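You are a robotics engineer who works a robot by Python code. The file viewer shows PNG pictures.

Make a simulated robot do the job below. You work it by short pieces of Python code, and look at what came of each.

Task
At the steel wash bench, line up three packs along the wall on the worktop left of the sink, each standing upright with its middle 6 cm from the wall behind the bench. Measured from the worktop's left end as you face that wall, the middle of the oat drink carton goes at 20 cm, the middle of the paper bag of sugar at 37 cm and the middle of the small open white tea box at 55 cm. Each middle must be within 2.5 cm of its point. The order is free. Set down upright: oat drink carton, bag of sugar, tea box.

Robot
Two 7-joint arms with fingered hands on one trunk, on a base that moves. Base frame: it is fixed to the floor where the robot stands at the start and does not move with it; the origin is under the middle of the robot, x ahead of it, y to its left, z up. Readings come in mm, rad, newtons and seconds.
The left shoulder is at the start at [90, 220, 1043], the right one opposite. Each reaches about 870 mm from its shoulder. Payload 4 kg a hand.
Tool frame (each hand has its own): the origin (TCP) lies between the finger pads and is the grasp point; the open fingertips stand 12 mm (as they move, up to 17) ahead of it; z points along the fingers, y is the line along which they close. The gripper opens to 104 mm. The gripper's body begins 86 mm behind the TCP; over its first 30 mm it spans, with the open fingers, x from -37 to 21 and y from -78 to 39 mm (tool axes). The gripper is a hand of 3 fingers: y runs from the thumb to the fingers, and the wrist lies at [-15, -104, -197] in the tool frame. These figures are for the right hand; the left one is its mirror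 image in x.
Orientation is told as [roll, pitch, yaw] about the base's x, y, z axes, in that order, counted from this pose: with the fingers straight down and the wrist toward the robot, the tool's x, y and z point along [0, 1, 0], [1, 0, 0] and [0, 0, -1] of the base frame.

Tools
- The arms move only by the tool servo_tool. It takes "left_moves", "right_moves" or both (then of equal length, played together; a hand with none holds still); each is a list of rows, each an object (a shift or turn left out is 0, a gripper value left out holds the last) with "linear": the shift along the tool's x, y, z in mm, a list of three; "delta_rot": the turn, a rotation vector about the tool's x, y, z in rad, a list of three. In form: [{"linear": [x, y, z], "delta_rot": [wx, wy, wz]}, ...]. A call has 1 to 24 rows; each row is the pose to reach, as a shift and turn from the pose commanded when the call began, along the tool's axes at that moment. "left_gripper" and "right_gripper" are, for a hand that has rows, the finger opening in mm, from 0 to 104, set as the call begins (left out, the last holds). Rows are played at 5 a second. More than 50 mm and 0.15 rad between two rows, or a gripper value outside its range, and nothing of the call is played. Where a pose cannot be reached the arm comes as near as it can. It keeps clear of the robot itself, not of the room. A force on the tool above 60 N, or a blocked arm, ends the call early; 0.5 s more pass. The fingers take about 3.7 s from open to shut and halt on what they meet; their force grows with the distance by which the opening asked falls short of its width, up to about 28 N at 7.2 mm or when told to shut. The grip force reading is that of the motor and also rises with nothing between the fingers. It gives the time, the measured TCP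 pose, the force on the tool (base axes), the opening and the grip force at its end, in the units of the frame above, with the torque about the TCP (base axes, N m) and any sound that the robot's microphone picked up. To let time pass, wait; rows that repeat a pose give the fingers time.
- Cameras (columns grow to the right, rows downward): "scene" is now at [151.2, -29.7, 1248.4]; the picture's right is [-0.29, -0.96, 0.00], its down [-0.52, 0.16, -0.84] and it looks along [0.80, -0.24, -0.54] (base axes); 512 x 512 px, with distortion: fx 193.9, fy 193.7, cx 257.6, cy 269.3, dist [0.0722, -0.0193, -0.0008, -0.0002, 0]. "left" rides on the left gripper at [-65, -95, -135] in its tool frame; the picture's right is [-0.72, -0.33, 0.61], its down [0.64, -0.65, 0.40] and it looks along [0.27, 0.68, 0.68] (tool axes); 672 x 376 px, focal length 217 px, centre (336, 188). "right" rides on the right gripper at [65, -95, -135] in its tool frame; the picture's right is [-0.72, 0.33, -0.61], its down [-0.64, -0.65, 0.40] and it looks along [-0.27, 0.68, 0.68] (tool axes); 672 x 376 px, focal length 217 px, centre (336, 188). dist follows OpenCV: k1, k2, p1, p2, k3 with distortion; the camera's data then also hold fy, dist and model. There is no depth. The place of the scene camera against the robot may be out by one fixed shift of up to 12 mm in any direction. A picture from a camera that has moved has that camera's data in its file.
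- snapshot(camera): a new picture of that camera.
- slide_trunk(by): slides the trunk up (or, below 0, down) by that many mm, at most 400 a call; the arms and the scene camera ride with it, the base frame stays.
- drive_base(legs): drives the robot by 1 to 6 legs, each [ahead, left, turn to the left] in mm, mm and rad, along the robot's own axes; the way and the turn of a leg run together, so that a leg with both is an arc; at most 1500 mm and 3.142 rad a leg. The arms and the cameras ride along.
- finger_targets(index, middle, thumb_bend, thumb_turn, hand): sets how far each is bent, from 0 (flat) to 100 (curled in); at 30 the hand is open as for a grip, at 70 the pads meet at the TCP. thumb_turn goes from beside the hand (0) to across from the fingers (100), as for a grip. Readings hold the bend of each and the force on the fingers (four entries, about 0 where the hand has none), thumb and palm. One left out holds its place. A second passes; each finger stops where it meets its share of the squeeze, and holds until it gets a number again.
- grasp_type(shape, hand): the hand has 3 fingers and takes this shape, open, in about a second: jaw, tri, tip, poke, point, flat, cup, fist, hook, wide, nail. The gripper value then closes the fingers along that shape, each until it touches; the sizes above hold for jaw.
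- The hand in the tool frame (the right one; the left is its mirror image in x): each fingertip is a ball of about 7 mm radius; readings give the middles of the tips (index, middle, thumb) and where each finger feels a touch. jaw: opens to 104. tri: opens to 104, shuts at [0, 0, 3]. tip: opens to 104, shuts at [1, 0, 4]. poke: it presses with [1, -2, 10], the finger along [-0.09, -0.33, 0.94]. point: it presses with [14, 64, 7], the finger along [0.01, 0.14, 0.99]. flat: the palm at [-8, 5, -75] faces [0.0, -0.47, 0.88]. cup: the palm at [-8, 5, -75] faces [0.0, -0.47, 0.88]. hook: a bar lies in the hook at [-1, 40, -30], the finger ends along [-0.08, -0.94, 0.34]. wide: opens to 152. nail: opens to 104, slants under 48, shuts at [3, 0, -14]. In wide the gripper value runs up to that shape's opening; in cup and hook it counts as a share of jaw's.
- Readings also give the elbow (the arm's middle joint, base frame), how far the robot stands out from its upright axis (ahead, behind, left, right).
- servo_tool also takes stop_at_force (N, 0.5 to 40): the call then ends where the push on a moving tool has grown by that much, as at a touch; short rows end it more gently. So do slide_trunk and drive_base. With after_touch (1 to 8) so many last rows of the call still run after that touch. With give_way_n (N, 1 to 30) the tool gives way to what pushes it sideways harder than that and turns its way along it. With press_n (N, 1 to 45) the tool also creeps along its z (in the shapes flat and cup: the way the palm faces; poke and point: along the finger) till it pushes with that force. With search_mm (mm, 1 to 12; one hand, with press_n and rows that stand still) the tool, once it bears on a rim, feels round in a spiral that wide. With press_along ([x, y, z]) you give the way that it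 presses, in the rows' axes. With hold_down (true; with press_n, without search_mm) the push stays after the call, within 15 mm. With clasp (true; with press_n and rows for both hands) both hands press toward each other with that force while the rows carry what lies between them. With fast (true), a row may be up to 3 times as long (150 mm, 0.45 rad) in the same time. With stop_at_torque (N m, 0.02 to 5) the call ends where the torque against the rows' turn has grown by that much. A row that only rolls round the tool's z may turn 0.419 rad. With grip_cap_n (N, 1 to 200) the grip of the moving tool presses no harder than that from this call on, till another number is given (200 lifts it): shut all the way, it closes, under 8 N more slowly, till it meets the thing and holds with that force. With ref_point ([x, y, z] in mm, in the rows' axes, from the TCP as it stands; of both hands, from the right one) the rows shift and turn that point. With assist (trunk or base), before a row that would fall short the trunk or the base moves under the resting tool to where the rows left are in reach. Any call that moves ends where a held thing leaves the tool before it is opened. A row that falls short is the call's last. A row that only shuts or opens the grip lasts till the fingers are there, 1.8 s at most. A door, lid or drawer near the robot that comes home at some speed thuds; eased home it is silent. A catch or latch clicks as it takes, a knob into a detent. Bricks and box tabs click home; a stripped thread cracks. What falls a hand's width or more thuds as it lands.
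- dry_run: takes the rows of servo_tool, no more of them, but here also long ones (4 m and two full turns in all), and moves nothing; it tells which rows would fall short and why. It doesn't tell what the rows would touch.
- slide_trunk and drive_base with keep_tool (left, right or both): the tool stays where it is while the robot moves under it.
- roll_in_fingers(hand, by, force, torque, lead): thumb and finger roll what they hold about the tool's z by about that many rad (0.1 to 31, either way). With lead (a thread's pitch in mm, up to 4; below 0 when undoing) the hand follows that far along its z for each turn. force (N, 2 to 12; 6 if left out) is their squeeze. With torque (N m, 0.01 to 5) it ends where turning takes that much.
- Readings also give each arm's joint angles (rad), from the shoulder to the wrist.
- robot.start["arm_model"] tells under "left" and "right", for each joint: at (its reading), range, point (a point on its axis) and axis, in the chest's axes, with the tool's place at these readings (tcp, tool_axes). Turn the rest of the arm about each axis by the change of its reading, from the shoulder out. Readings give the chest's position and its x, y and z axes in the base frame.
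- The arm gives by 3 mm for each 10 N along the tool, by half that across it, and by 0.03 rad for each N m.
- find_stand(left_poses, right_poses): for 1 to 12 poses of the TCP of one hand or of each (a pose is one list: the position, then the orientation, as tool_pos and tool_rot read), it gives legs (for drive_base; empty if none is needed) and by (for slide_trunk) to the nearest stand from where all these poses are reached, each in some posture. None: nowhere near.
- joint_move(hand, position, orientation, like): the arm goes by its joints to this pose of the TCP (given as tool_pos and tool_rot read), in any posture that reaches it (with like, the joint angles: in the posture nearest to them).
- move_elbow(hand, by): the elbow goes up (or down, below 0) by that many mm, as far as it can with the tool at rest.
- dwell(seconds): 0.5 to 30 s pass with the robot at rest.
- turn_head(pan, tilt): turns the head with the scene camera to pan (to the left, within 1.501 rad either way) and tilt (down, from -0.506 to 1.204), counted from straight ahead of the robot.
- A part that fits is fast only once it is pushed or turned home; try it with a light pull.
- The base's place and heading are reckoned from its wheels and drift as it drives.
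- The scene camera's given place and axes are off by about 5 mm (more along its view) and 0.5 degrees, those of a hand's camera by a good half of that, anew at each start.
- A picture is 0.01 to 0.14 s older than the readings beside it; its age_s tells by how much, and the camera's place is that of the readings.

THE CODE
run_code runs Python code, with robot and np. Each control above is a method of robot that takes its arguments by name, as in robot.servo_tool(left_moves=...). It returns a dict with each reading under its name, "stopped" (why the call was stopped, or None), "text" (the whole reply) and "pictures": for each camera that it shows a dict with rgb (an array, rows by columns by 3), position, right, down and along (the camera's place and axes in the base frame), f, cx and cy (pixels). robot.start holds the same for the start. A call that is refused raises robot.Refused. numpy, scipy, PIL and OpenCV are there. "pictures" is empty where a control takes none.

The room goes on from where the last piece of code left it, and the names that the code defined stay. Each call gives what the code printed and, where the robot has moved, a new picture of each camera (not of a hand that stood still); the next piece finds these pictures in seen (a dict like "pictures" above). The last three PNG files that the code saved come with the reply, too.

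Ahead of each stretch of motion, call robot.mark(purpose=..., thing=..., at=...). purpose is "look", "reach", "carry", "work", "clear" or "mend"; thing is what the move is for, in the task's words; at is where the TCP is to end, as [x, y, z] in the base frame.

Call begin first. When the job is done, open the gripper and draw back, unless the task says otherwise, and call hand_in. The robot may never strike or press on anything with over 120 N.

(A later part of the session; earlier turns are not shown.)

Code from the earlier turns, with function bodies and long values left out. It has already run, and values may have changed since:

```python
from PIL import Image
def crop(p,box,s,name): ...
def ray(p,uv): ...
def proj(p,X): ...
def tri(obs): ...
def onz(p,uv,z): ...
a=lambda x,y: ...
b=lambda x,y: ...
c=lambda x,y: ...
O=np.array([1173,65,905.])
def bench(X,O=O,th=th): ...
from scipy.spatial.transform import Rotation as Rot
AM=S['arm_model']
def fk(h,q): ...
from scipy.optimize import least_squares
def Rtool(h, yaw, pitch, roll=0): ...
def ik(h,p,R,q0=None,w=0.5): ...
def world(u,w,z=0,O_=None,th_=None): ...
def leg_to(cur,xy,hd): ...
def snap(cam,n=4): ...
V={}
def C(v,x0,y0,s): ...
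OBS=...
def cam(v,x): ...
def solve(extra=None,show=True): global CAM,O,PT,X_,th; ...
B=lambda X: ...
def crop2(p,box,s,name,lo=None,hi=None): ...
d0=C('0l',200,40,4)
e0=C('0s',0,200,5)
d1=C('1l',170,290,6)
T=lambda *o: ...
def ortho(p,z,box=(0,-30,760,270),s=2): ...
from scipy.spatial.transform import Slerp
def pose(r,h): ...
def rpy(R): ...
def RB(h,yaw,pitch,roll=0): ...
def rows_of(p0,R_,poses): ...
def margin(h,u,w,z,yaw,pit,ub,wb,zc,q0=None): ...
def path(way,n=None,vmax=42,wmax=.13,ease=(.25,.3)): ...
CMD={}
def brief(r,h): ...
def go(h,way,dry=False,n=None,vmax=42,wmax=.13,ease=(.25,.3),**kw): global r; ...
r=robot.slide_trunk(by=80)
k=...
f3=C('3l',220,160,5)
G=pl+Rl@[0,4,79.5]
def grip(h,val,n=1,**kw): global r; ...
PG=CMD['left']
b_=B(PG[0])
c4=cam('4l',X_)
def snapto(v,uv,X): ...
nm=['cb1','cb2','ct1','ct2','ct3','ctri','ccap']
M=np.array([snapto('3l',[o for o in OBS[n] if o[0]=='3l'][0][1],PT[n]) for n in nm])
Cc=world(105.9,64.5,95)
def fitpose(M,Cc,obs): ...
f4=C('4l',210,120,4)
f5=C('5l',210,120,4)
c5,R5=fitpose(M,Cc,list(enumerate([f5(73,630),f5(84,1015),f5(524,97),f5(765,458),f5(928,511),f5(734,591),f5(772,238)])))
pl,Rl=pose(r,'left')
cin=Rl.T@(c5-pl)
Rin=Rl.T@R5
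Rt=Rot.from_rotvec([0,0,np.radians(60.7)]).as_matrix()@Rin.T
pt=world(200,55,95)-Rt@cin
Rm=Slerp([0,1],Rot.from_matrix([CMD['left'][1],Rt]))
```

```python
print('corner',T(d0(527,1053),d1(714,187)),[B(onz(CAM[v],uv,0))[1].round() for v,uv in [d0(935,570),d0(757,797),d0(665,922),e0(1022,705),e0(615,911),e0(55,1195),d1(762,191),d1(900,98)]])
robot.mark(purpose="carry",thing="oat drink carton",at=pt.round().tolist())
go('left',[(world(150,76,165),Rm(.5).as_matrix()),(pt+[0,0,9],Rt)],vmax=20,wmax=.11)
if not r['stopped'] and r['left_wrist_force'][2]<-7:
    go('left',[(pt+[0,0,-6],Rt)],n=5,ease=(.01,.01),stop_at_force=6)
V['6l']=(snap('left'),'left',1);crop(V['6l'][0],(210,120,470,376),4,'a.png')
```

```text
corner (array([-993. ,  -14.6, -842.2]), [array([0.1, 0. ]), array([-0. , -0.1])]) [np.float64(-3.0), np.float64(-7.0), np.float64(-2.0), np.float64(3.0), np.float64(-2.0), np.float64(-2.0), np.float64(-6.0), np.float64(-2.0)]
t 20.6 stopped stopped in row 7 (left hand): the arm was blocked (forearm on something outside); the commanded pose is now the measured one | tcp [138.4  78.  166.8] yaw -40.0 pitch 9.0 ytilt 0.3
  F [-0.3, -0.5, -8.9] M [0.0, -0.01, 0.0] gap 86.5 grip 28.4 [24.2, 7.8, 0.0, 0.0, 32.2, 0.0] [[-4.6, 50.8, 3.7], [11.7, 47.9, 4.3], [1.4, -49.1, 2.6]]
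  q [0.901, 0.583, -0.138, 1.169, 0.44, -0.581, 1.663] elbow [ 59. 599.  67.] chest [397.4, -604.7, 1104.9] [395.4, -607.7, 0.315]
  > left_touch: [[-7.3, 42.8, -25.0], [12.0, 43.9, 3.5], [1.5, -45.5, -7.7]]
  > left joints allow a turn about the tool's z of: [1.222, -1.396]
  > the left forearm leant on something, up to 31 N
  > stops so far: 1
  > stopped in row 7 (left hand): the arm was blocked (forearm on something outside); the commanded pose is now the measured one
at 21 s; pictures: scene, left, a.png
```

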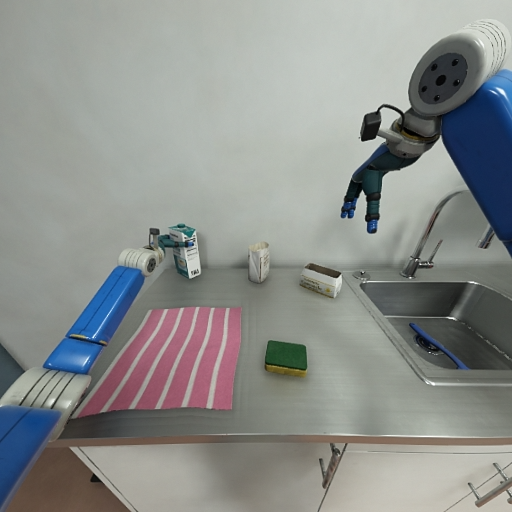

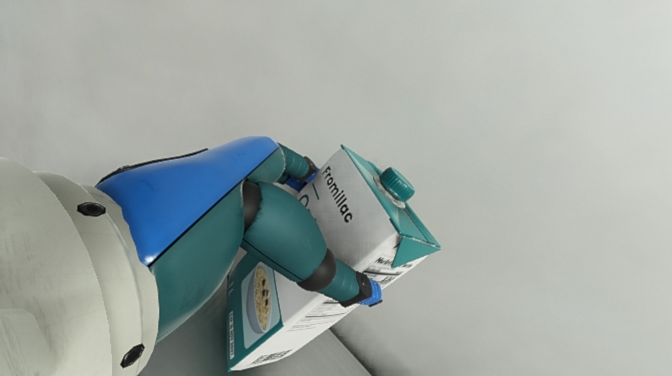

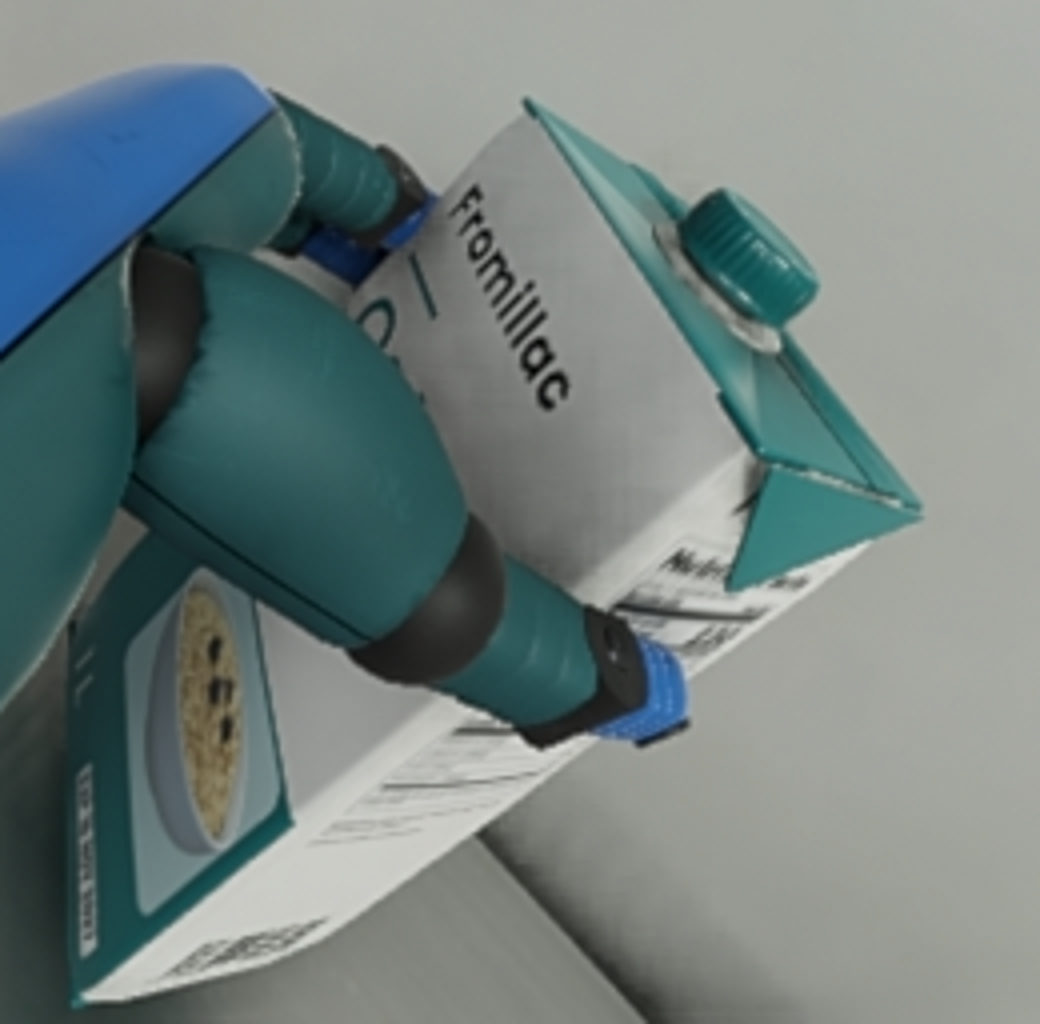

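```python
def chest(r): return np.array(r['chest position'],float),np.array(r['chest axes'],float).T
def sim(h,poses,q,dz=0,shift=(0,0),show=True):
    cp,cR=chest(r);cp=cp+[0,0,dz]+world(*shift)-O;out=[]
    for p,R in poses:
        q,e1,e2=ik(h,cR.T@(p-cp),cR.T@R,q,w=1.)
        pts=fk(h,q)[2];out.append((q,e1,B(cR@pts[3]+cp),B(cR@pts[5]+cp)))
    if show:
        print('  elbow z',[int(o[2][2]) for o in out]);print('  err',round(max(o[1] for o in out),1),'q end',out[-1][0].round(2),'elbow end',out[-1][2].round(),'wrist',out[-1][3].round())
    return out
p6=pose(r,'left');q6=np.array(r['left_joint angles'])
print('replay');sim('left',path([(pl,Rl),p6],n=10),[1.119,0.63,-0.012,0.592,1.524,-0.721,0.421])
def swivel(h,p,R,q,zel,dz=0):
    cp,cR=chest(r);cp=cp+[0,0,dz];rg=np.array(AM[h]['range'])
    def f(x):
        t,Rq,pts=fk(h,x);return np.r_[cR@t+cp-p,300*Rot.from_matrix(cR@Rq@R.T).as_rotvec(),.1*(B(cR@pts[3]+cp)[2]-zel),.1*(x-q)]
    s=least_squares(f,np.clip(q,rg[:,0]+.02,rg[:,1]-.02),bounds=(rg[:,0]+.01,rg[:,1]-.01));return s.x,B(cR@fk(h,s.x)[2][3]+cp)
rest=path([p6,(pt,Rt)],n=10)
back=path([(pt,Rt),(pt-Rt[:,2]*70,Rt),(world(290,175,130),RB('left',-14,15)),(world(384,166,110),RB('left',-28,18)),(world(426,88,85),RB('left',-28,18)),(world(370,60,85),RB('left',-28,18))],n=20)
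for dz in (0,60,110):
  for zel in (67,130,180):
    q,el=swivel('left',*p6,q6+[.1,.1,-.3,0,0,0,.2],zel,dz);print(dz,zel,q.round(2),el.round())
    sim('left',rest+back,q,dz)
```

```text
replay
  elbow z [136, 123, 110, 99, 90, 79, 69, 61, 56, 54]
  err 0.0 q end [ 0.9   0.48  0.    1.16  0.41 -0.61  1.52] elbow end [ 82. 591.  55.] wrist [ 92. 296. 182.]
0 67 [ 0.9   0.58 -0.14  1.16  0.43 -0.58  1.67] [ 60. 595.  67.]
  elbow z [63, 54, 45, 40, 39, 43, 52, 63, 71, 75, 70, 59, 44, 25, 5, -6, -12, -15, -15, -13, -11, -4, 11, 33, 61, 72, 72, 71, 70, 70]
  err 0.0 q end [ 1.1   0.03 -0.19  0.85 -0.56 -0.82  2.26] elbow end [245. 568.  70.] wrist [372. 279. 132.]
0 130 [ 1.02  0.86 -0.66  1.17  0.39 -0.45  2.25] [  6. 602. 130.]
  elbow z [125, 114, 103, 96, 93, 93, 97, 103, 108, 110, 107, 100, 90, 78, 65, 57, 53, 51, 50, 51, 53, 56, 65, 79, 97, 105, 105, 105, 104, 104]
  err 0.0 q end [ 1.19  0.24 -0.69  0.86 -0.22 -0.91  2.55] elbow end [199. 549. 104.] wrist [372. 279. 132.]
0 180 [ 1.19  0.98 -1.04  1.18  0.26 -0.39  2.69] [ -8. 602. 180.]
  elbow z [176, 169, 161, 155, 151, 149, 148, 149, 150, 149, 148, 145, 141, 137, 132, 129, 127, 126, 125, 125, 125, 124, 125, 129, 136, 140, 141, 141, 140, 140]
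  err 0.0 q end [ 1.31  0.34 -1.04  0.87 -0.   -0.93  2.76] elbow end [182. 538. 141.] wrist [372. 279. 132.]
60 67 [ 0.86  0.23  0.34  1.12  0.4  -0.58  1.1 ] [144. 596.  79.]
  elbow z [77, 74, 73, 79, 90, 102, 105, 111, 119, 122, 117, 108, 95, 82, 64, 47, 37, 32, 30, 30, 32, 38, 53, 74, 103, 116, 116, 114, 113, 112]
  err 0.0 q end [ 1.06 -0.17  0.23  0.75 -0.97 -0.59  2.23] elbow end [287. 588. 113.] wrist [372. 279. 132.]
60 130 [ 0.87  0.69 -0.41  1.12  0.33 -0.4   2.02] [ 34. 608. 130.]
  elbow z [124, 111, 98, 90, 89, 92, 100, 111, 120, 124, 119, 107, 91, 73, 53, 41, 35, 32, 32, 34, 37, 44, 60, 83, 113, 125, 126, 124, 123, 123]
  err 0.0 q end [ 1.07  0.07 -0.38  0.75 -0.57 -0.75  2.5 ] elbow end [234. 569. 123.] wrist [372. 279. 132.]
60 180 [ 1.    0.86 -0.81  1.13  0.14 -0.35  2.58] [  5. 606. 180.]
  elbow z [175, 165, 154, 147, 143, 142, 144, 149, 154, 156, 153, 146, 136, 125, 114, 107, 103, 101, 100, 102, 104, 106, 114, 127, 145, 153, 154, 153, 153, 153]
  err 0.0 q end [ 1.17  0.22 -0.83  0.75 -0.27 -0.83  2.73] elbow end [205. 553. 153.] wrist [372. 279. 132.]
110 67 [ 0.81  0.22  0.34  1.06  0.49 -0.48  1.  ] [146. 606. 115.]
  elbow z [113, 111, 113, 124, 148, 199, 241, 257, 259, 259, 261, 263, 262, 296, 319, 319, 319, 320, 318, 315, 310, 296, 282, 276, 272, 263, 261, 261, 260, 260]
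  err 72.7 q end [ 1.58 -0.27  2.45  0.58 -1.23  0.29  0.65] elbow end [337. 571. 261.] wrist [372. 279. 132.]
110 130 [ 0.78  0.45 -0.07  1.05  0.42 -0.37  1.52] [ 85. 613. 130.]
  elbow z [125, 115, 107, 106, 113, 120, 130, 143, 155, 160, 153, 139, 121, 102, 84, 74, 70, 68, 68, 68, 69, 77, 93, 116, 151, 168, 169, 166, 165, 164]
  err 0.0 q end [ 1.06 -0.14  0.18  0.58 -1.15 -0.52  2.5 ] elbow end [281. 585. 164.] wrist [372. 279. 132.]
110 180 [ 0.87  0.72 -0.59  1.06  0.09 -0.29  2.38] [ 28. 611. 180.]
  elbow z [174, 161, 147, 140, 138, 140, 148, 159, 169, 174, 167, 155, 138, 120, 101, 89, 83, 81, 81, 83, 87, 93, 109, 132, 165, 180, 181, 179, 178, 177]
  err 0.0 q end [ 1.1   0.07 -0.55  0.58 -0.61 -0.68  2.75] elbow end [239. 568. 177.] wrist [372. 279. 132.]
at 21 s; pictures: none, as the robot has not moved
```

```python
robot.mark(purpose="mend",thing="oat drink carton",at=p6[0].round().tolist())
r=robot.move_elbow(hand='left',by=120);brief(r,'left')
V['7l']=(snap('left'),'left',1);crop(V['7l'][0],(210,120,470,376),4,'a.png')
```

```text
t 22.3 stopped None | tcp [138.   77.6 166.7] yaw -39.8 pitch 9.5 ytilt 0.5
  F [-0.5, -0.2, -8.3] M [-0.05, 0.02, 0.02] gap 85.9 grip 28.0 [23.0, 8.5, 0.0, 0.1, 31.8, 0.0] [[-4.6, 50.8, 3.7], [12.5, 46.9, 3.9], [-0.1, -48.4, 3.0]]
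  q [1.194, 1.0, -1.052, 1.189, 0.269, -0.387, 2.695] elbow [ -6. 606. 182.] chest [398.2, -606.5, 1104.6] [395.5, -607.6, 0.315]
  > left_touch: [[-6.7, 43.4, -25.0], [13.6, 43.8, 3.8], [-0.7, -44.2, -5.8]]
  > the left forearm leant on something, up to 5 N
  > stops so far: 1
at 22 s; pictures: scene, a.png
```

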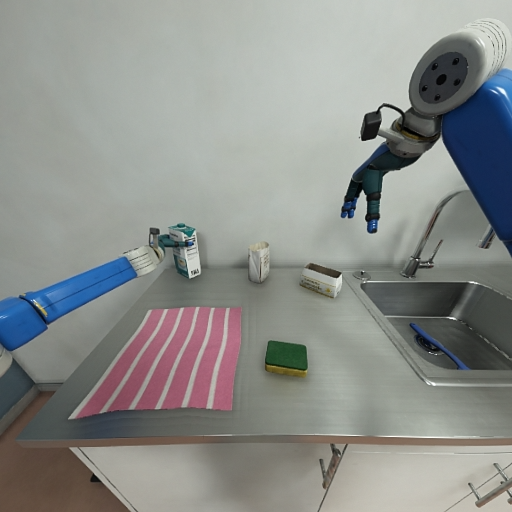

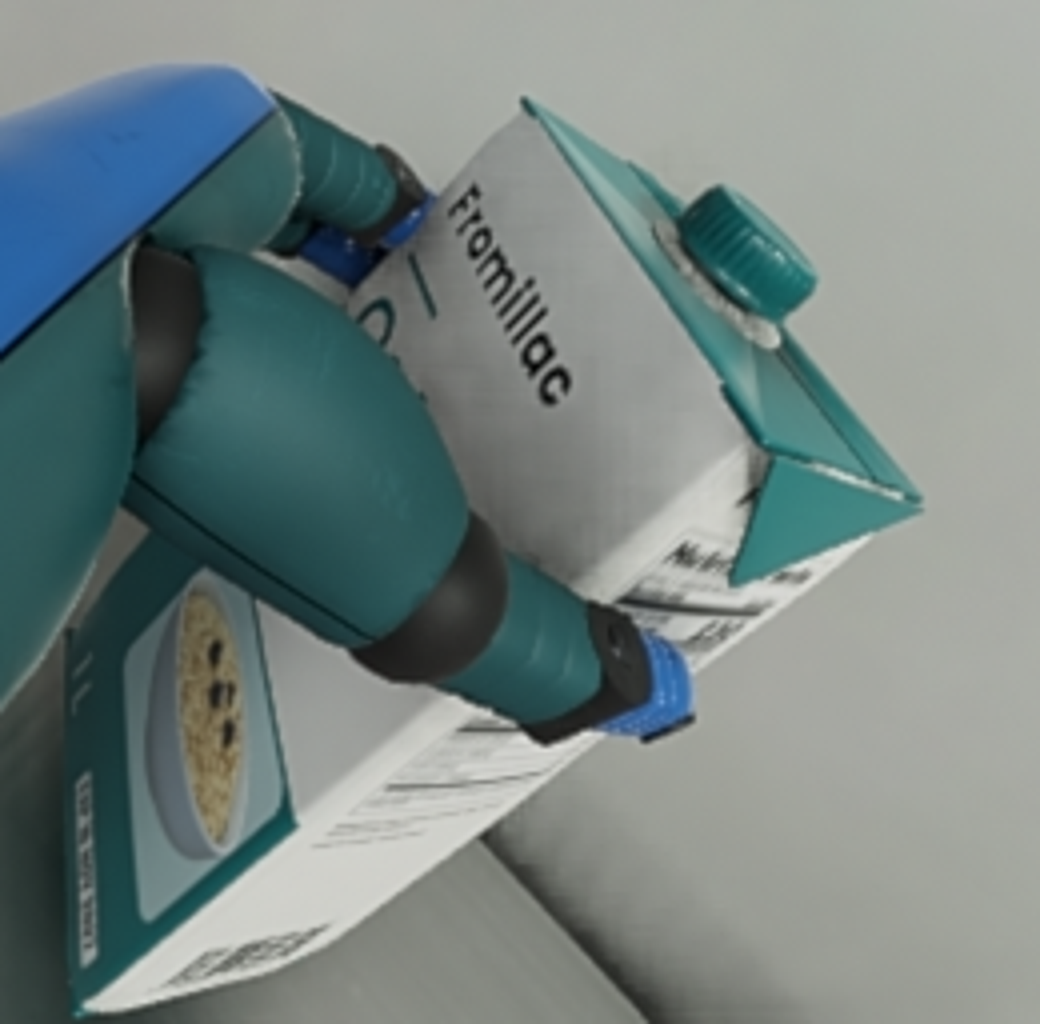

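```python
WT=50
f7=C('7l',210,120,4)
c7,R7=fitpose(M,Cc,list(enumerate([f7(65,630),f7(77,1018),f7(521,96),f7(764,452),f7(922,505),f7(731,586),f7(768,236)])))
pl,Rl=pose(r,'left');CMD['left']=(pl,Rl);cin=Rl.T@(c7-pl);Rin=Rl.T@R7
Rt=Rot.from_rotvec([0,0,np.radians(60)]).as_matrix()@Rin.T;pt=world(200,WT,95)-Rt@cin;print(B(pt))
def play(h,ps,cuts=(),zmin=120,**kw):
    # play a planned path; at the cuts compare the elbow with the model's forecast
    global r
    pred=sim(h,ps,r[h+'_joint angles'])
    d=robot.dry_run(**{h+'_moves':rows_of(*CMD[h],ps)})
    if not d['text'].startswith('every row') or min(o[2][2] for o in pred)<zmin:
        print('NOT MOVED',d['text']);return False
    i=0
    for j in list(cuts)+[len(ps)]:
        r=robot.servo_tool(**{h+'_moves':rows_of(*CMD[h],ps[i:j])},**kw);kw={k:v for k,v in kw.items() if 'gripper' not in k}
        CMD[h]=ps[j-1] if not r['stopped'] else pose(r,h);brief(r,h);i=j
        if r['stopped'] or B(r[h+'_elbow'])[2]<pred[j-1][2][2]-15: print('HALT at',j);return False
    return True
robot.mark(purpose="carry",thing="oat drink carton",at=pt.round().tolist())
ok=play('left',path([CMD['left'],(pt+[0,0,9],Rt)],vmax=20,wmax=.1),cuts=(3,))
if ok and r['left_wrist_force'][2]<-7:
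    go('left',[(pt+[0,0,-6],Rt)],n=5,ease=(.01,.01),stop_at_force=6)
V['8l']=(snap('left'),'left',1);crop(V['8l'][0],(210,120,470,376),4,'a.png')
```

```text
centre [137.7  74.8 115.8] up [ 0.033 -0.044  0.998] dyaw 22.0 res 1.2
[201.955  54.804 145.749]
  elbow z [180, 173, 166, 160, 157, 155, 154, 155, 157, 156]
  err 0.0 q end [ 1.32  0.47 -1.    0.86 -0.19 -1.21  2.99] elbow end [146. 538. 156.] wrist [300. 256. 160.]
t 24.2 stopped None | tcp [151.5  70.3 162.8] yaw -30.1 pitch 8.7 ytilt 0.6
  F [0.3, -0.8, -8.3] M [-0.06, 0.01, 0.01] gap 89.0 grip 28.2 [22.4, 7.8, 0.0, 0.0, 31.2, 0.1] [[-4.4, 51.8, 3.9], [11.8, 47.8, 5.2], [1.6, -49.8, 3.7]]
  q [1.112, 0.855, -0.848, 1.215, 0.077, -0.663, 2.688] elbow [ 18. 590. 150.] chest [398.5, -604.7, 1105.1] [395.5, -607.6, 0.315]
  > left_touch: [[-7.1, 42.7, -24.9], [12.0, 44.1, 5.5], [0.8, -45.4, -7.8]]
  > left joints allow a turn about the tool's z of: [0.524, -1.571]
  > stops so far: 1
HALT at 3
at 24 s; pictures: scene, left, a.png
```

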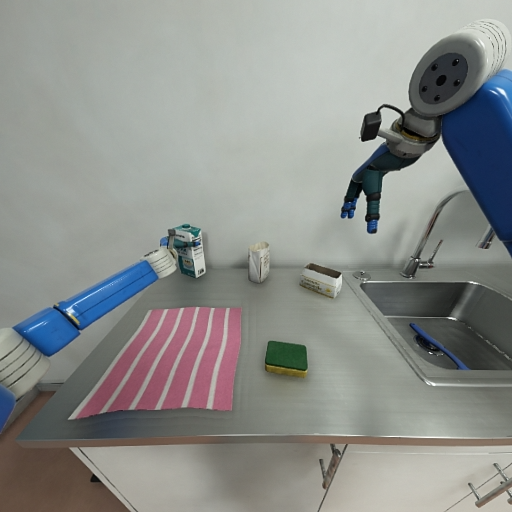

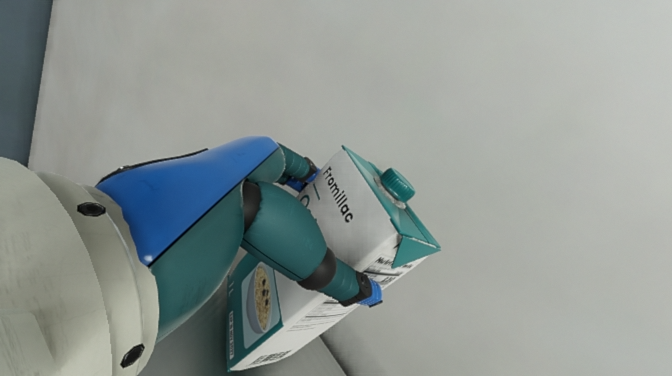

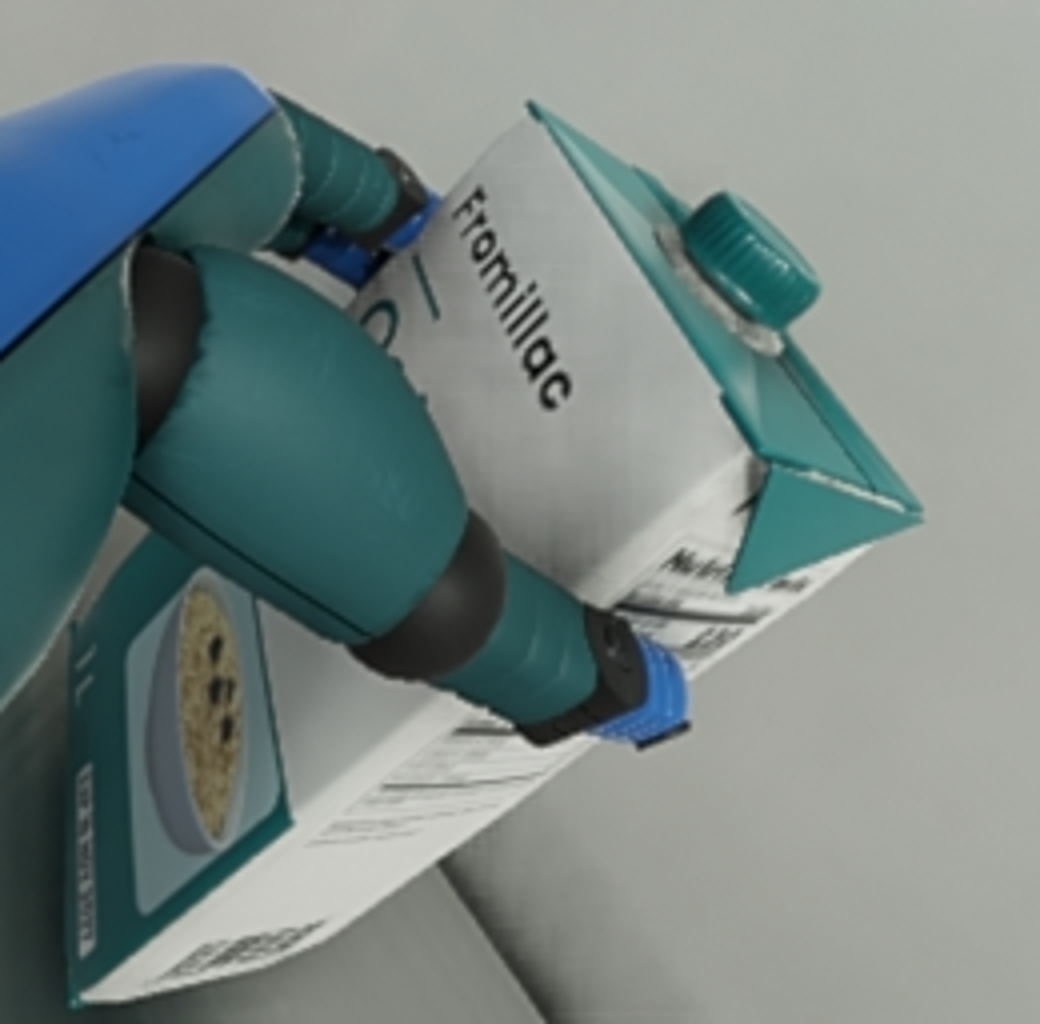

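```python
import copy
def setcap(c):
    for h in AM: AM[h]['range'][6]=[-c,c]
rest=path([CMD['left'],(pt+[0,0,9],Rt)],n=7)+[(pt,Rt)]
back=path([(pt,Rt),(pt-Rt[:,2]*55+[0,0,25],RB('left',0,16)),(world(300,150,165),RB('left',-12,28)),(world(394,148,125),RB('left',-28,30)),(world(426,88,85),RB('left',-28,30)),(world(370,52,85),RB('left',-28,30))],n=20)
for c_ in (2.7,2.55,2.4,2.2):
    setcap(c_);print(c_)
    for dz in (0,60): sim('left',rest+back,r['left_joint angles'],dz)
setcap(3.0)
```

```text
2.7
  elbow z [141, 126, 113, 102, 96, 94, 94, 88, 85, 81, 75, 70, 64, 61, 60, 60, 59, 55, 51, 48, 55, 73, 101, 114, 117, 118, 118, 118]
  err 0.0 q end [ 1.25  0.06 -0.25  0.69 -0.34 -0.94  2.1 ] elbow end [251. 549. 118.] wrist [379. 258. 171.]
  elbow z [152, 139, 126, 117, 113, 117, 122, 124, 122, 117, 112, 109, 105, 101, 94, 90, 88, 84, 80, 77, 85, 104, 135, 151, 155, 156, 156, 156]
  err 1.0 q end [ 1.21 -0.14  0.31  0.59 -0.86 -0.72  2.01] elbow end [292. 568. 156.] wrist [379. 258. 171.]
2.55
  elbow z [116, 100, 86, 76, 72, 75, 79, 76, 74, 69, 64, 60, 54, 51, 51, 52, 52, 49, 45, 42, 49, 65, 93, 107, 110, 111, 111, 111]
  err 0.0 q end [ 1.26 -0.14  0.33  0.69 -0.78 -0.83  1.88] elbow end [296. 563. 111.] wrist [379. 258. 171.]
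  elbow z [131, 117, 105, 98, 100, 122, 123, 119, 119, 120, 117, 115, 113, 101, 94, 90, 88, 84, 80, 77, 85, 104, 135, 151, 155, 156, 156, 156]
  err 8.7 q end [ 1.21 -0.14  0.31  0.59 -0.86 -0.72  2.01] elbow end [292. 568. 156.] wrist [379. 258. 171.]
2.4
  elbow z [93, 78, 65, 58, 60, 90, 92, 87, 87, 89, 89, 91, 86, 73, 66, 63, 60, 54, 48, 44, 50, 66, 94, 107, 110, 111, 111, 111]
  err 5.9 q end [ 1.27 -0.15  0.37  0.69 -0.8  -0.82  1.86] elbow end [299. 564. 112.] wrist [379. 258. 171.]
  elbow z [113, 99, 89, 87, 120, 124, 124, 121, 121, 121, 123, 123, 113, 101, 94, 90, 88, 84, 80, 77, 85, 104, 135, 151, 155, 156, 156, 156]
  err 15.4 q end [ 1.21 -0.14  0.31  0.59 -0.86 -0.72  2.01] elbow end [292. 568. 156.] wrist [379. 258. 171.]
2.2
  elbow z [68, 54, 45, 47, 81, 99, 99, 95, 95, 96, 97, 101, 86, 73, 66, 63, 60, 54, 48, 44, 50, 66, 94, 107, 110, 111, 111, 111]
  err 14.8 q end [ 1.27 -0.15  0.37  0.69 -0.8  -0.82  1.86] elbow end [299. 564. 112.] wrist [379. 258. 171.]
  elbow z [94, 82, 78, 91, 136, 136, 136, 133, 133, 132, 132, 131, 113, 101, 94, 90, 88, 84, 80, 77, 85, 104, 135, 151, 155, 156, 156, 156]
  err 22.7 q end [ 1.21 -0.14  0.31  0.59 -0.86 -0.72  2.01] elbow end [292. 568. 156.] wrist [379. 258. 171.]
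at 24 s; pictures: none, as the robot has not moved
```

```python
RS=RB('left',-28,20);GS=world(424,90,95)
back=path([(pt,Rt),(pt-Rt[:,2]*50+[0,0,15],RB('left',0,12)),(world(290,135,165),RB('left',-8,20)),(GS-RS[:,2]*70,RS),(GS,RS),(world(368,54,95),RS)],n=20)
for c_ in (2.7,2.5):
    setcap(c_);print(c_)
    for dz in (60,90,120,140): print(dz);sim('left',rest+back,r['left_joint angles'],dz)
setcap(3.0)
```

```text
2.7
60
  elbow z [152, 139, 126, 117, 113, 117, 122, 124, 122, 115, 107, 99, 96, 95, 91, 85, 76, 67, 59, 54, 64, 84, 111, 122, 125, 125, 125, 125]
  err 1.0 q end [ 1.1  -0.17  0.28  0.72 -0.94 -0.61  2.15] elbow end [290. 581. 125.] wrist [371. 271. 148.]
90
  elbow z [160, 147, 135, 128, 127, 142, 144, 140, 139, 138, 128, 119, 115, 114, 110, 104, 95, 87, 80, 76, 87, 108, 137, 150, 153, 153, 153, 152]
  err 7.5 q end [ 1.09 -0.15  0.26  0.64 -1.03 -0.56  2.28] elbow end [286. 581. 153.] wrist [371. 271. 148.]
120
  elbow z [168, 157, 146, 141, 155, 160, 161, 158, 157, 155, 151, 140, 135, 135, 130, 125, 116, 108, 102, 99, 111, 134, 167, 183, 187, 187, 187, 186]
  err 14.2 q end [ 1.1  -0.13  0.23  0.52 -1.15 -0.52  2.47] elbow end [282. 578. 187.] wrist [371. 271. 148.]
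140
  elbow z [175, 164, 155, 153, 169, 173, 174, 171, 170, 168, 164, 154, 148, 149, 145, 139, 131, 124, 118, 116, 128, 152, 191, 212, 218, 219, 218, 218]
  err 18.9 q end [ 1.14 -0.12  0.25  0.38 -1.32 -0.48  2.66] elbow end [281. 572. 218.] wrist [371. 271. 148.]
2.5
60
  elbow z [125, 111, 99, 93, 100, 122, 123, 119, 118, 116, 113, 108, 102, 95, 91, 85, 76, 67, 59, 54, 64, 84, 111, 122, 125, 125, 125, 125]
  err 11.1 q end [ 1.1  -0.17  0.28  0.72 -0.94 -0.61  2.15] elbow end [290. 581. 125.] wrist [371. 271. 148.]
90
  elbow z [136, 122, 112, 110, 137, 140, 141, 137, 136, 134, 131, 126, 121, 114, 110, 104, 95, 87, 80, 76, 87, 108, 137, 150, 153, 153, 153, 152]
  err 16.7 q end [ 1.09 -0.15  0.26  0.64 -1.03 -0.56  2.28] elbow end [286. 581. 153.] wrist [371. 271. 148.]
120
  elbow z [148, 136, 128, 135, 157, 159, 160, 157, 156, 154, 150, 147, 143, 135, 130, 125, 116, 108, 102, 99, 111, 134, 167, 184, 188, 188, 188, 187]
  err 22.7 q end [ 1.11 -0.16  0.34  0.52 -1.24 -0.49  2.44] elbow end [288. 579. 188.] wrist [371. 271. 148.]
140
  elbow z [158, 147, 142, 168, 171, 173, 173, 171, 170, 167, 164, 158, 155, 150, 145, 139, 131, 124, 118, 116, 128, 152, 194, 203, 206, 208, 209, 210]
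  err 26.8 q end [ 1.14 -0.22  0.66  0.49 -1.58 -0.39  2.49] elbow end [299. 582. 210.] wrist [368. 274. 151.]
at 24 s; pictures: none, as the robot has not moved
```

```python
robot.mark(purpose="mend",thing="oat drink carton",at=CMD['left'][0].round().tolist())
r=robot.slide_trunk(by=90,keep_tool='both');brief(r,'left');brief(r,'right')
CMD['left']=pose(r,'left');setcap(2.7)
robot.mark(purpose="carry",thing="oat drink carton",at=pt.round().tolist())
ok=(not r['stopped']) and play('left',path([CMD['left'],(pt+[0,0,8],Rt)],vmax=20,wmax=.1),zmin=110)
if ok and r['left_wrist_force'][2]<-7 and np.linalg.norm(pose(r,'left')[0]-CMD['left'][0])<6:
    go('left',[(pt+[0,0,-7],Rt)],n=5,ease=(.01,.01),stop_at_force=6)
V['8l']=(snap('left'),'left',1);crop(V['8l'][0],(210,120,470,376),4,'a.png')
```

```text
t 26.2 stopped None | tcp [153.2  70.8 162.6] yaw -30.2 pitch 8.7 ytilt 0.6
  F [-0.2, -0.9, -9.0] M [0.0, 0.02, 0.02] gap 89.1 grip 28.1 [22.4, 8.0, 0.1, 0.0, 31.7, 0.0] [[-4.7, 53.1, 3.9], [12.7, 48.1, 4.6], [0.9, -50.1, 3.3]]
  q [0.976, 0.756, -0.815, 1.136, -0.183, -0.583, 2.847] elbow [ 29. 599. 189.] chest [398.2, -606.3, 1193.7] [395.5, -607.6, 0.315]
  > left_touch: [[-6.7, 42.4, -25.3], [13.0, 44.9, 5.0], [-0.3, -43.2, -8.6]]
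  > stops so far: 1
t 26.2 stopped None | tcp [636.8 372.1 318.2] yaw -180.1 pitch 89.8 ytilt -0.2
  F [0.3, -0.7, 0.9] M [0.0, -0.01, 0.04] gap 103.4 grip 0.1 [0.0, 0.0, 0.0, 0.0, 0.0, 0.0] [[6.1, 58.3, 3.0], [-11.2, 59.2, 3.7], [-0.1, -58.8, 2.2]]
  q [1.218, 1.035, -0.372, 1.852, 1.154, -1.901, 0.787] elbow [850. 617. 303.] chest [398.2, -606.3, 1193.7] [395.5, -607.6, 0.315]
  > left_touch: [[-6.7, 42.4, -25.3], [13.0, 44.9, 5.0], [-0.3, -43.2, -8.6]]
  > stops so far: 1
  elbow z [159, 146, 135, 127, 127, 142, 143]
  err 5.5 q end [ 1.07 -0.14  0.51  0.78 -1.58 -0.69  2.69] elbow end [273. 581. 144.] wrist [296. 262. 165.]
t 28.7 stopped None | tcp [200.5  54.8 153.9] yaw -2.1 pitch 6.3 ytilt 0.9
  F [-0.4, -0.7, -8.7] M [-0.04, 0.02, -0.03] gap 89.0 grip 28.0 [23.1, 8.8, 0.0, 0.0, 33.4, 0.0] [[-4.7, 53.1, 3.9], [12.5, 49.3, 5.7], [2.8, -48.8, 2.6]]
  q [1.086, 0.255, -0.536, 0.74, -0.719, -1.045, 2.957] elbow [183. 562. 166.] chest [399.2, -606.8, 1194.4] [395.5, -607.6, 0.315]
  > left_touch: [[-7.9, 44.3, -24.6], [12.4, 43.8, 5.3], [0.2, -43.7, -6.6]]
  > left joints allow a turn about the tool's z of: [4.189, -3.491]
  > stops so far: 1
t 30.4 stopped stopped in row 5 (left hand): the force on the tool changed by as much as was asked; the commanded pose now lies on the row's line, as far along as the tool got | tcp [200.1  55.3 142.7] yaw -2.1 pitch 6.3 ytilt 0.9
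  F [1.1, 1.4, -4.1] M [-0.05, 0.11, 0.03] gap 89.3 grip 28.3 [23.3, 8.7, 0.0, 0.1, 32.4, 0.1] [[-5.8, 53.6, 3.4], [12.5, 49.3, 5.7], [-0.8, -48.8, 4.4]]
  q [1.086, 0.244, -0.541, 0.707, -0.735, -1.03, 2.986] elbow [187. 560. 165.] chest [397.8, -607.1, 1194.7] [395.5, -607.6, 0.315]
  > left_touch: [[-7.7, 42.7, -24.8], [12.3, 44.8, 4.8], [-0.9, -44.2, -7.8]]
  > left joints allow a turn about the tool's z of: [4.189, -3.491]
  > stops so far: 1
  > stopped in row 5 (left hand): the force on the tool changed by as much as was asked; the commanded pose now lies on the row's line, as far along as the tool got
at 30 s; pictures: scene, left, a.png
```

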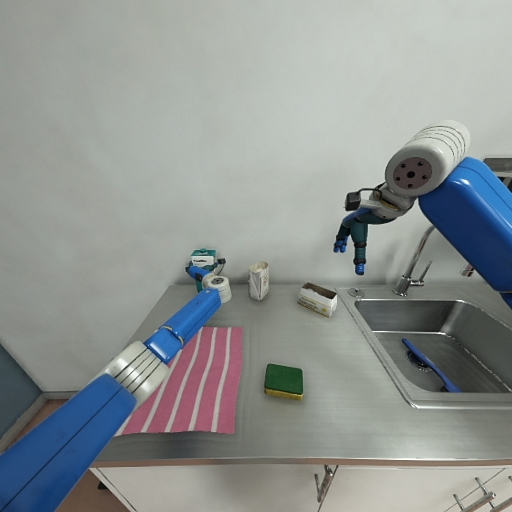

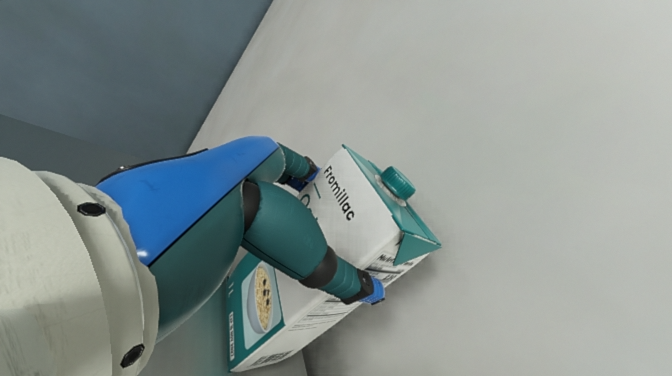

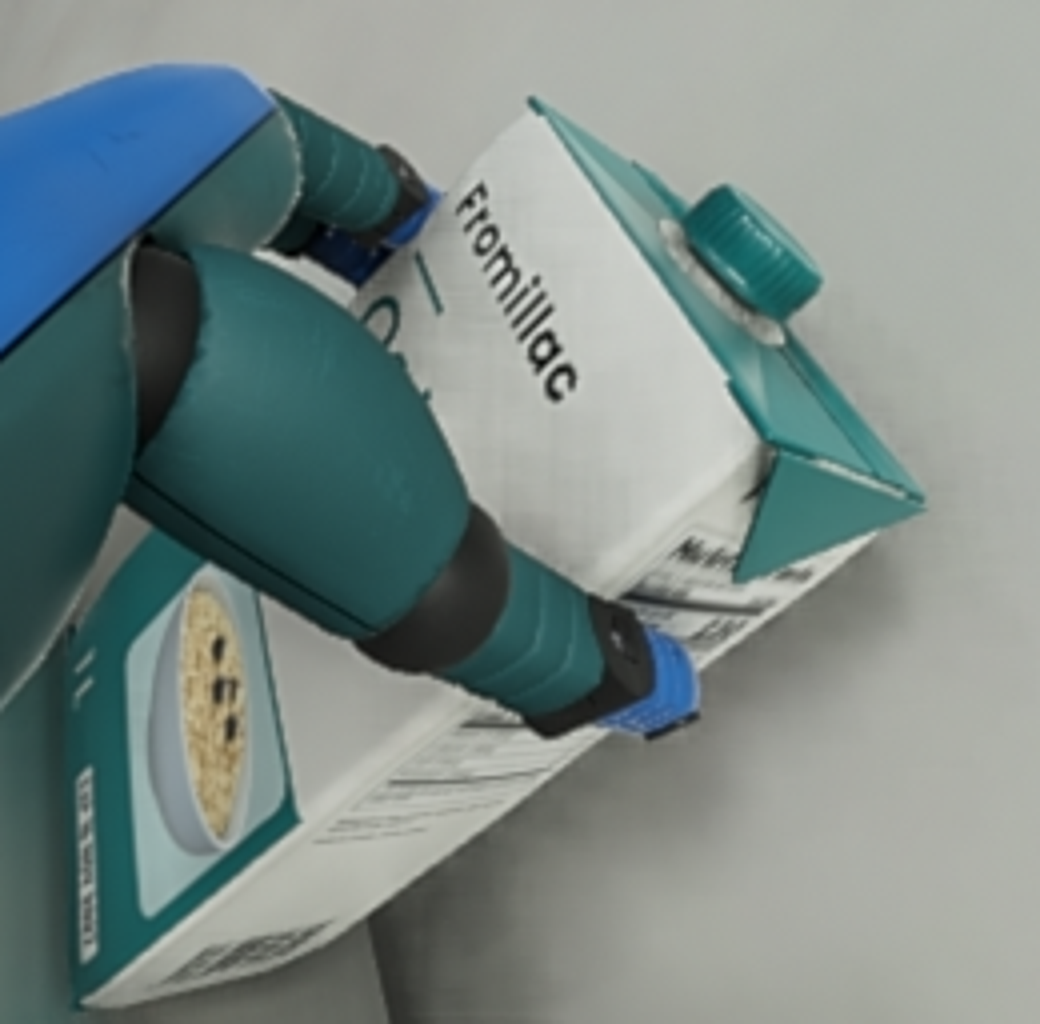

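```python
f8=C('8l',210,120,4)
c8,R8=fitpose(M,Cc,list(enumerate([f8(68,628),f8(79,1008),f8(529,96),f8(769,447),f8(926,503),f8(735,583),f8(774,236)])))
setcap(2.9)
pl,Rl=pose(r,'left');CMD['left']=(pl,Rl)
RS=RB('left',-28,20);GS=world(425,90,95)
out=pl+Rl@[0,3,-58]+[0,0,14]
ps=path([(pl,Rl),(pl+Rl@[0,3,-20]+[0,0,2],Rl),(out,Rl),(world(290,138,195),RB('left',-12,16)),(world(372,146,180),RB('left',-25,20)),(world(397,143,152),RS)],vmax=32,wmax=.1,ease=(.3,.25))
pred=sim('left',ps,r['left_joint angles'])
assert min(o[2][2] for o in pred)>100 and np.linalg.norm(B(c8)-[200,50,95])<7
robot.mark(purpose="clear",thing="oat drink carton",at=out.round().tolist())
grip('left',104,1)
k=next(i for i,(p,_) in enumerate(ps) if B(p)[1]>105)+1
if r['left_finger_gap']>100 and play('left',ps[:k],zmin=100):
    robot.mark(purpose="reach",thing="paper bag of sugar",at=GS.round().tolist())
    play('left',ps[k:],zmin=100)
```

```text
centre [197.5  47.9  95.7] up [ 0.006 -0.005  1.   ] dyaw 59.5 res 1.2
  elbow z [145, 128, 107, 89, 87, 90, 94, 96, 96, 95, 93, 91, 90]
  err 0.0 q end [ 0.85  0.01 -0.33  1.3  -0.54 -1.07  2.19] elbow end [233. 610.  91.] wrist [400. 360. 205.]
Traceback (most recent call last):
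  File "code28", line 10, in <module>
    assert min(o[2][2] for o in pred)>100 and np.linalg.norm(B(c8)-[200,50,95])<7
           ^^^^^^^^^^^^^^^^^^^^^^^^^^^^^^^^^^^^^^^^^^^^^^^^^^^^^^^^^^^^^^^^^^^^^^
AssertionError
at 30 s; pictures: none, as the robot has not moved
```

```python
opts={
'A':[(pl+Rl@[0,3,-14]+[0,0,12],Rl),(world(200,98,205),RB('left',-4,14)),(world(290,112,235),RB('left',-14,26)),(world(385,118,215),RB('left',-25,26)),(world(409,120,175),RB('left',-28,24))],
'B':[(pl+Rl@[0,3,-14]+[0,0,12],RB('left',-2,9)),(world(200,98,200),RB('left',-2,20)),(world(290,112,225),RB('left',-8,30)),(world(385,118,210),RB('left',-23,30)),(world(409,120,175),RB('left',-28,28))],
'C':[(pl+Rl@[0,3,-16]+[0,0,6],RB('left',-2,10)),(world(200,104,180),RB('left',-2,22)),(world(290,115,210),RB('left',-6,30)),(world(385,120,200),RB('left',-22,30)),(world(409,120,172),RB('left',-28,28))]}
for k_,w_ in opts.items():
  for c_ in (2.95,2.7):
    setcap(c_);print(k_,c_)
    ps=path([(pl,Rl)]+w_,vmax=32,wmax=.1,ease=(.3,.25))
    sim('left',ps+path([ps[-1],(GS,RS)],n=5)+path([(GS,RS),(world(395,72,115),RS),(world(368,54,95),RS)],n=4),r['left_joint angles'])
```

```text
A 2.95
  elbow z [156, 146, 137, 134, 138, 148, 158, 165, 165, 164, 162, 158, 148, 142, 139, 138, 136, 137, 141, 143, 146, 154, 162, 165]
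  err 0.0 q end [ 1.12  0.08 -0.46  0.63 -0.52 -0.72  2.56] elbow end [239. 564. 166.] wrist [371. 271. 148.]
A 2.7
  elbow z [137, 134, 127, 127, 135, 145, 156, 163, 164, 160, 154, 147, 137, 131, 128, 127, 125, 126, 130, 132, 135, 143, 150, 154]
  err 5.7 q end [ 1.1  -0.17  0.33  0.63 -1.08 -0.54  2.26] elbow end [292. 583. 155.] wrist [371. 271. 148.]
B 2.95
  elbow z [159, 151, 147, 150, 159, 171, 181, 186, 184, 180, 175, 164, 155, 152, 149, 145, 142, 144, 145, 149, 157, 163, 167]
  err 0.0 q end [ 1.12  0.09 -0.49  0.64 -0.5  -0.73  2.57] elbow end [236. 563. 167.] wrist [371. 271. 148.]
B 2.7
  elbow z [139, 137, 136, 142, 153, 167, 177, 182, 179, 171, 162, 150, 142, 138, 136, 131, 129, 131, 132, 135, 143, 151, 155]
  err 4.3 q end [ 1.1  -0.17  0.34  0.63 -1.08 -0.53  2.25] elbow end [293. 583. 155.] wrist [371. 271. 148.]
C 2.95
  elbow z [159, 150, 143, 141, 144, 156, 167, 177, 180, 177, 173, 169, 161, 153, 151, 148, 144, 142, 143, 145, 148, 156, 163, 167]
  err 0.0 q end [ 1.12  0.09 -0.49  0.64 -0.5  -0.73  2.57] elbow end [237. 563. 167.] wrist [371. 271. 148.]
C 2.7
  elbow z [139, 137, 132, 133, 140, 153, 164, 173, 177, 169, 162, 157, 147, 140, 137, 135, 131, 129, 131, 132, 135, 143, 151, 155]
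  err 4.4 q end [ 1.1  -0.17  0.34  0.63 -1.08 -0.53  2.25] elbow end [293. 583. 155.] wrist [371. 271. 148.]
at 30 s; pictures: none, as the robot has not moved
```

```python
setcap(2.9)
w_=[(pl+Rl@[0,3,-18]+[0,0,5],RB('left',-2,9)),(world(198,106,178),RB('left',-2,21)),(world(290,120,210),RB('left',-6,30)),(world(380,126,200),RB('left',-22,30)),(world(405,128,170),RB('left',-28,27))]
ps=path([(pl,Rl)]+w_,vmax=30,wmax=.1,ease=(.3,.25))
robot.mark(purpose="clear",thing="oat drink carton",at=w_[1][0].round().tolist())
grip('left',104,1)
k=next(i for i,(p,_) in enumerate(ps) if B(p)[1]>100)+1
if r['left_finger_gap']>100 and play('left',ps[:k],zmin=115):
    robot.mark(purpose="reach",thing="paper bag of sugar",at=GS.round().tolist())
    play('left',ps[k:],zmin=110)
```

```text
t 32.5 stopped None | tcp [200.7  56.1 143.7] yaw -2.1 pitch 6.1 ytilt 0.9
  F [-0.5, 1.1, -1.2] M [-0.05, -0.03, -0.02] gap 101.5 grip 0.0 [1.4, 0.0, 0.1, 0.0, 0.0, 0.0] [[-6.5, 58.2, 2.3], [11.1, 58.8, 3.9], [-0.1, -59.3, 1.1]]
  q [1.086, 0.244, -0.541, 0.702, -0.738, -1.026, 2.993] elbow [187. 560. 168.] chest [396.4, -606.6, 1194.5] [395.5, -607.6, 0.315]
  > left_mean force: [-0.79, 1.58, -0.97]
  > left_touch: [[-8.2, 42.8, -25.1], -, -]
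  > right_mean force: [-0.08, -0.09, 0.11]
  > left joints allow a turn about the tool's z of: [4.189, -3.491]
  > stops so far: 1
  elbow z [150, 137, 126, 122, 125]
  err 0.0 q end [ 0.95  0.16 -0.16  1.15 -0.67 -1.24  2.31] elbow end [192. 583. 126.] wrist [296. 299. 236.]
t 34.8 stopped None | tcp [199.4 105.1 178.6] yaw -1.7 pitch 21.3 ytilt -0.1
  F [0.1, -1.0, -0.4] M [0.01, 0.01, -0.02] gap 103.8 grip 0.2 [0.1, 0.0, 0.0, 0.0, 0.0, 0.0] [[-6.1, 59.0, 2.6], [11.1, 58.8, 3.9], [-0.1, -59.3, 1.1]]
  q [0.995, 0.318, -0.414, 1.159, -0.457, -1.344, 2.452] elbow [154. 571. 148.] chest [396.8, -607.1, 1194.5] [395.5, -607.6, 0.315]
  > left joints allow a turn about the tool's z of: [3.491, -2.967]
  > stops so far: 1
  elbow z [158, 169, 178, 181, 178, 173, 168, 157, 149, 146]
  err 0.0 q end [ 1.04  0.14 -0.5   1.19 -0.28 -1.22  2.23] elbow end [214. 571. 146.] wrist [412. 338. 246.]
t 37.3 stopped None | tcp [406.  126.3 170.9] yaw -27.7 pitch 27.1 ytilt 0.1
  F [-0.2, 0.5, 0.6] M [0.0, 0.0, 0.03] gap 103.8 grip 0.0 [0.0, 0.0, 0.0, 0.0, 0.1, 0.0] [[-6.1, 59.0, 2.6], [11.1, 58.8, 3.9], [-0.1, -59.3, 1.1]]
  q [1.072, 0.185, -0.574, 1.196, -0.225, -1.244, 2.283] elbow [204. 566. 157.] chest [397.1, -608.6, 1193.8] [395.5, -607.6, 0.315]
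  > left joints allow a turn about the tool's z of: [1.571, -1.745]
  > stops so far: 1
at 37 s; pictures: scene, left
```

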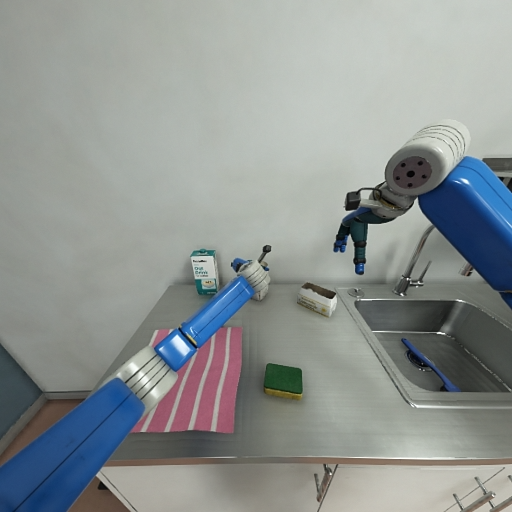

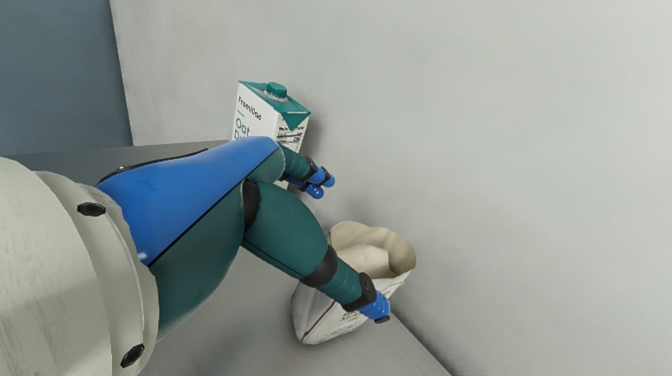

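```python
for k_ in ('scene','left','right'): V['9'+k_[0]]=(snap(k_),k_,1)
CAM={v:cam(v,X_) for v in V}
bx=(350,0,510,170)
Image.fromarray(np.vstack([np.hstack([ortho(CAM[v],z,bx) for v in ('1l','2l','9l','1r','9r')]) for z in (2,143,150)])).save('a.png')
crop(V['9l'][0],(270,200,460,376),6,'b.png');crop(V['9r'][0],(60,0,360,250),4,'c.png')
```

```text
at 37 s; pictures: a.png, b.png, c.png
```

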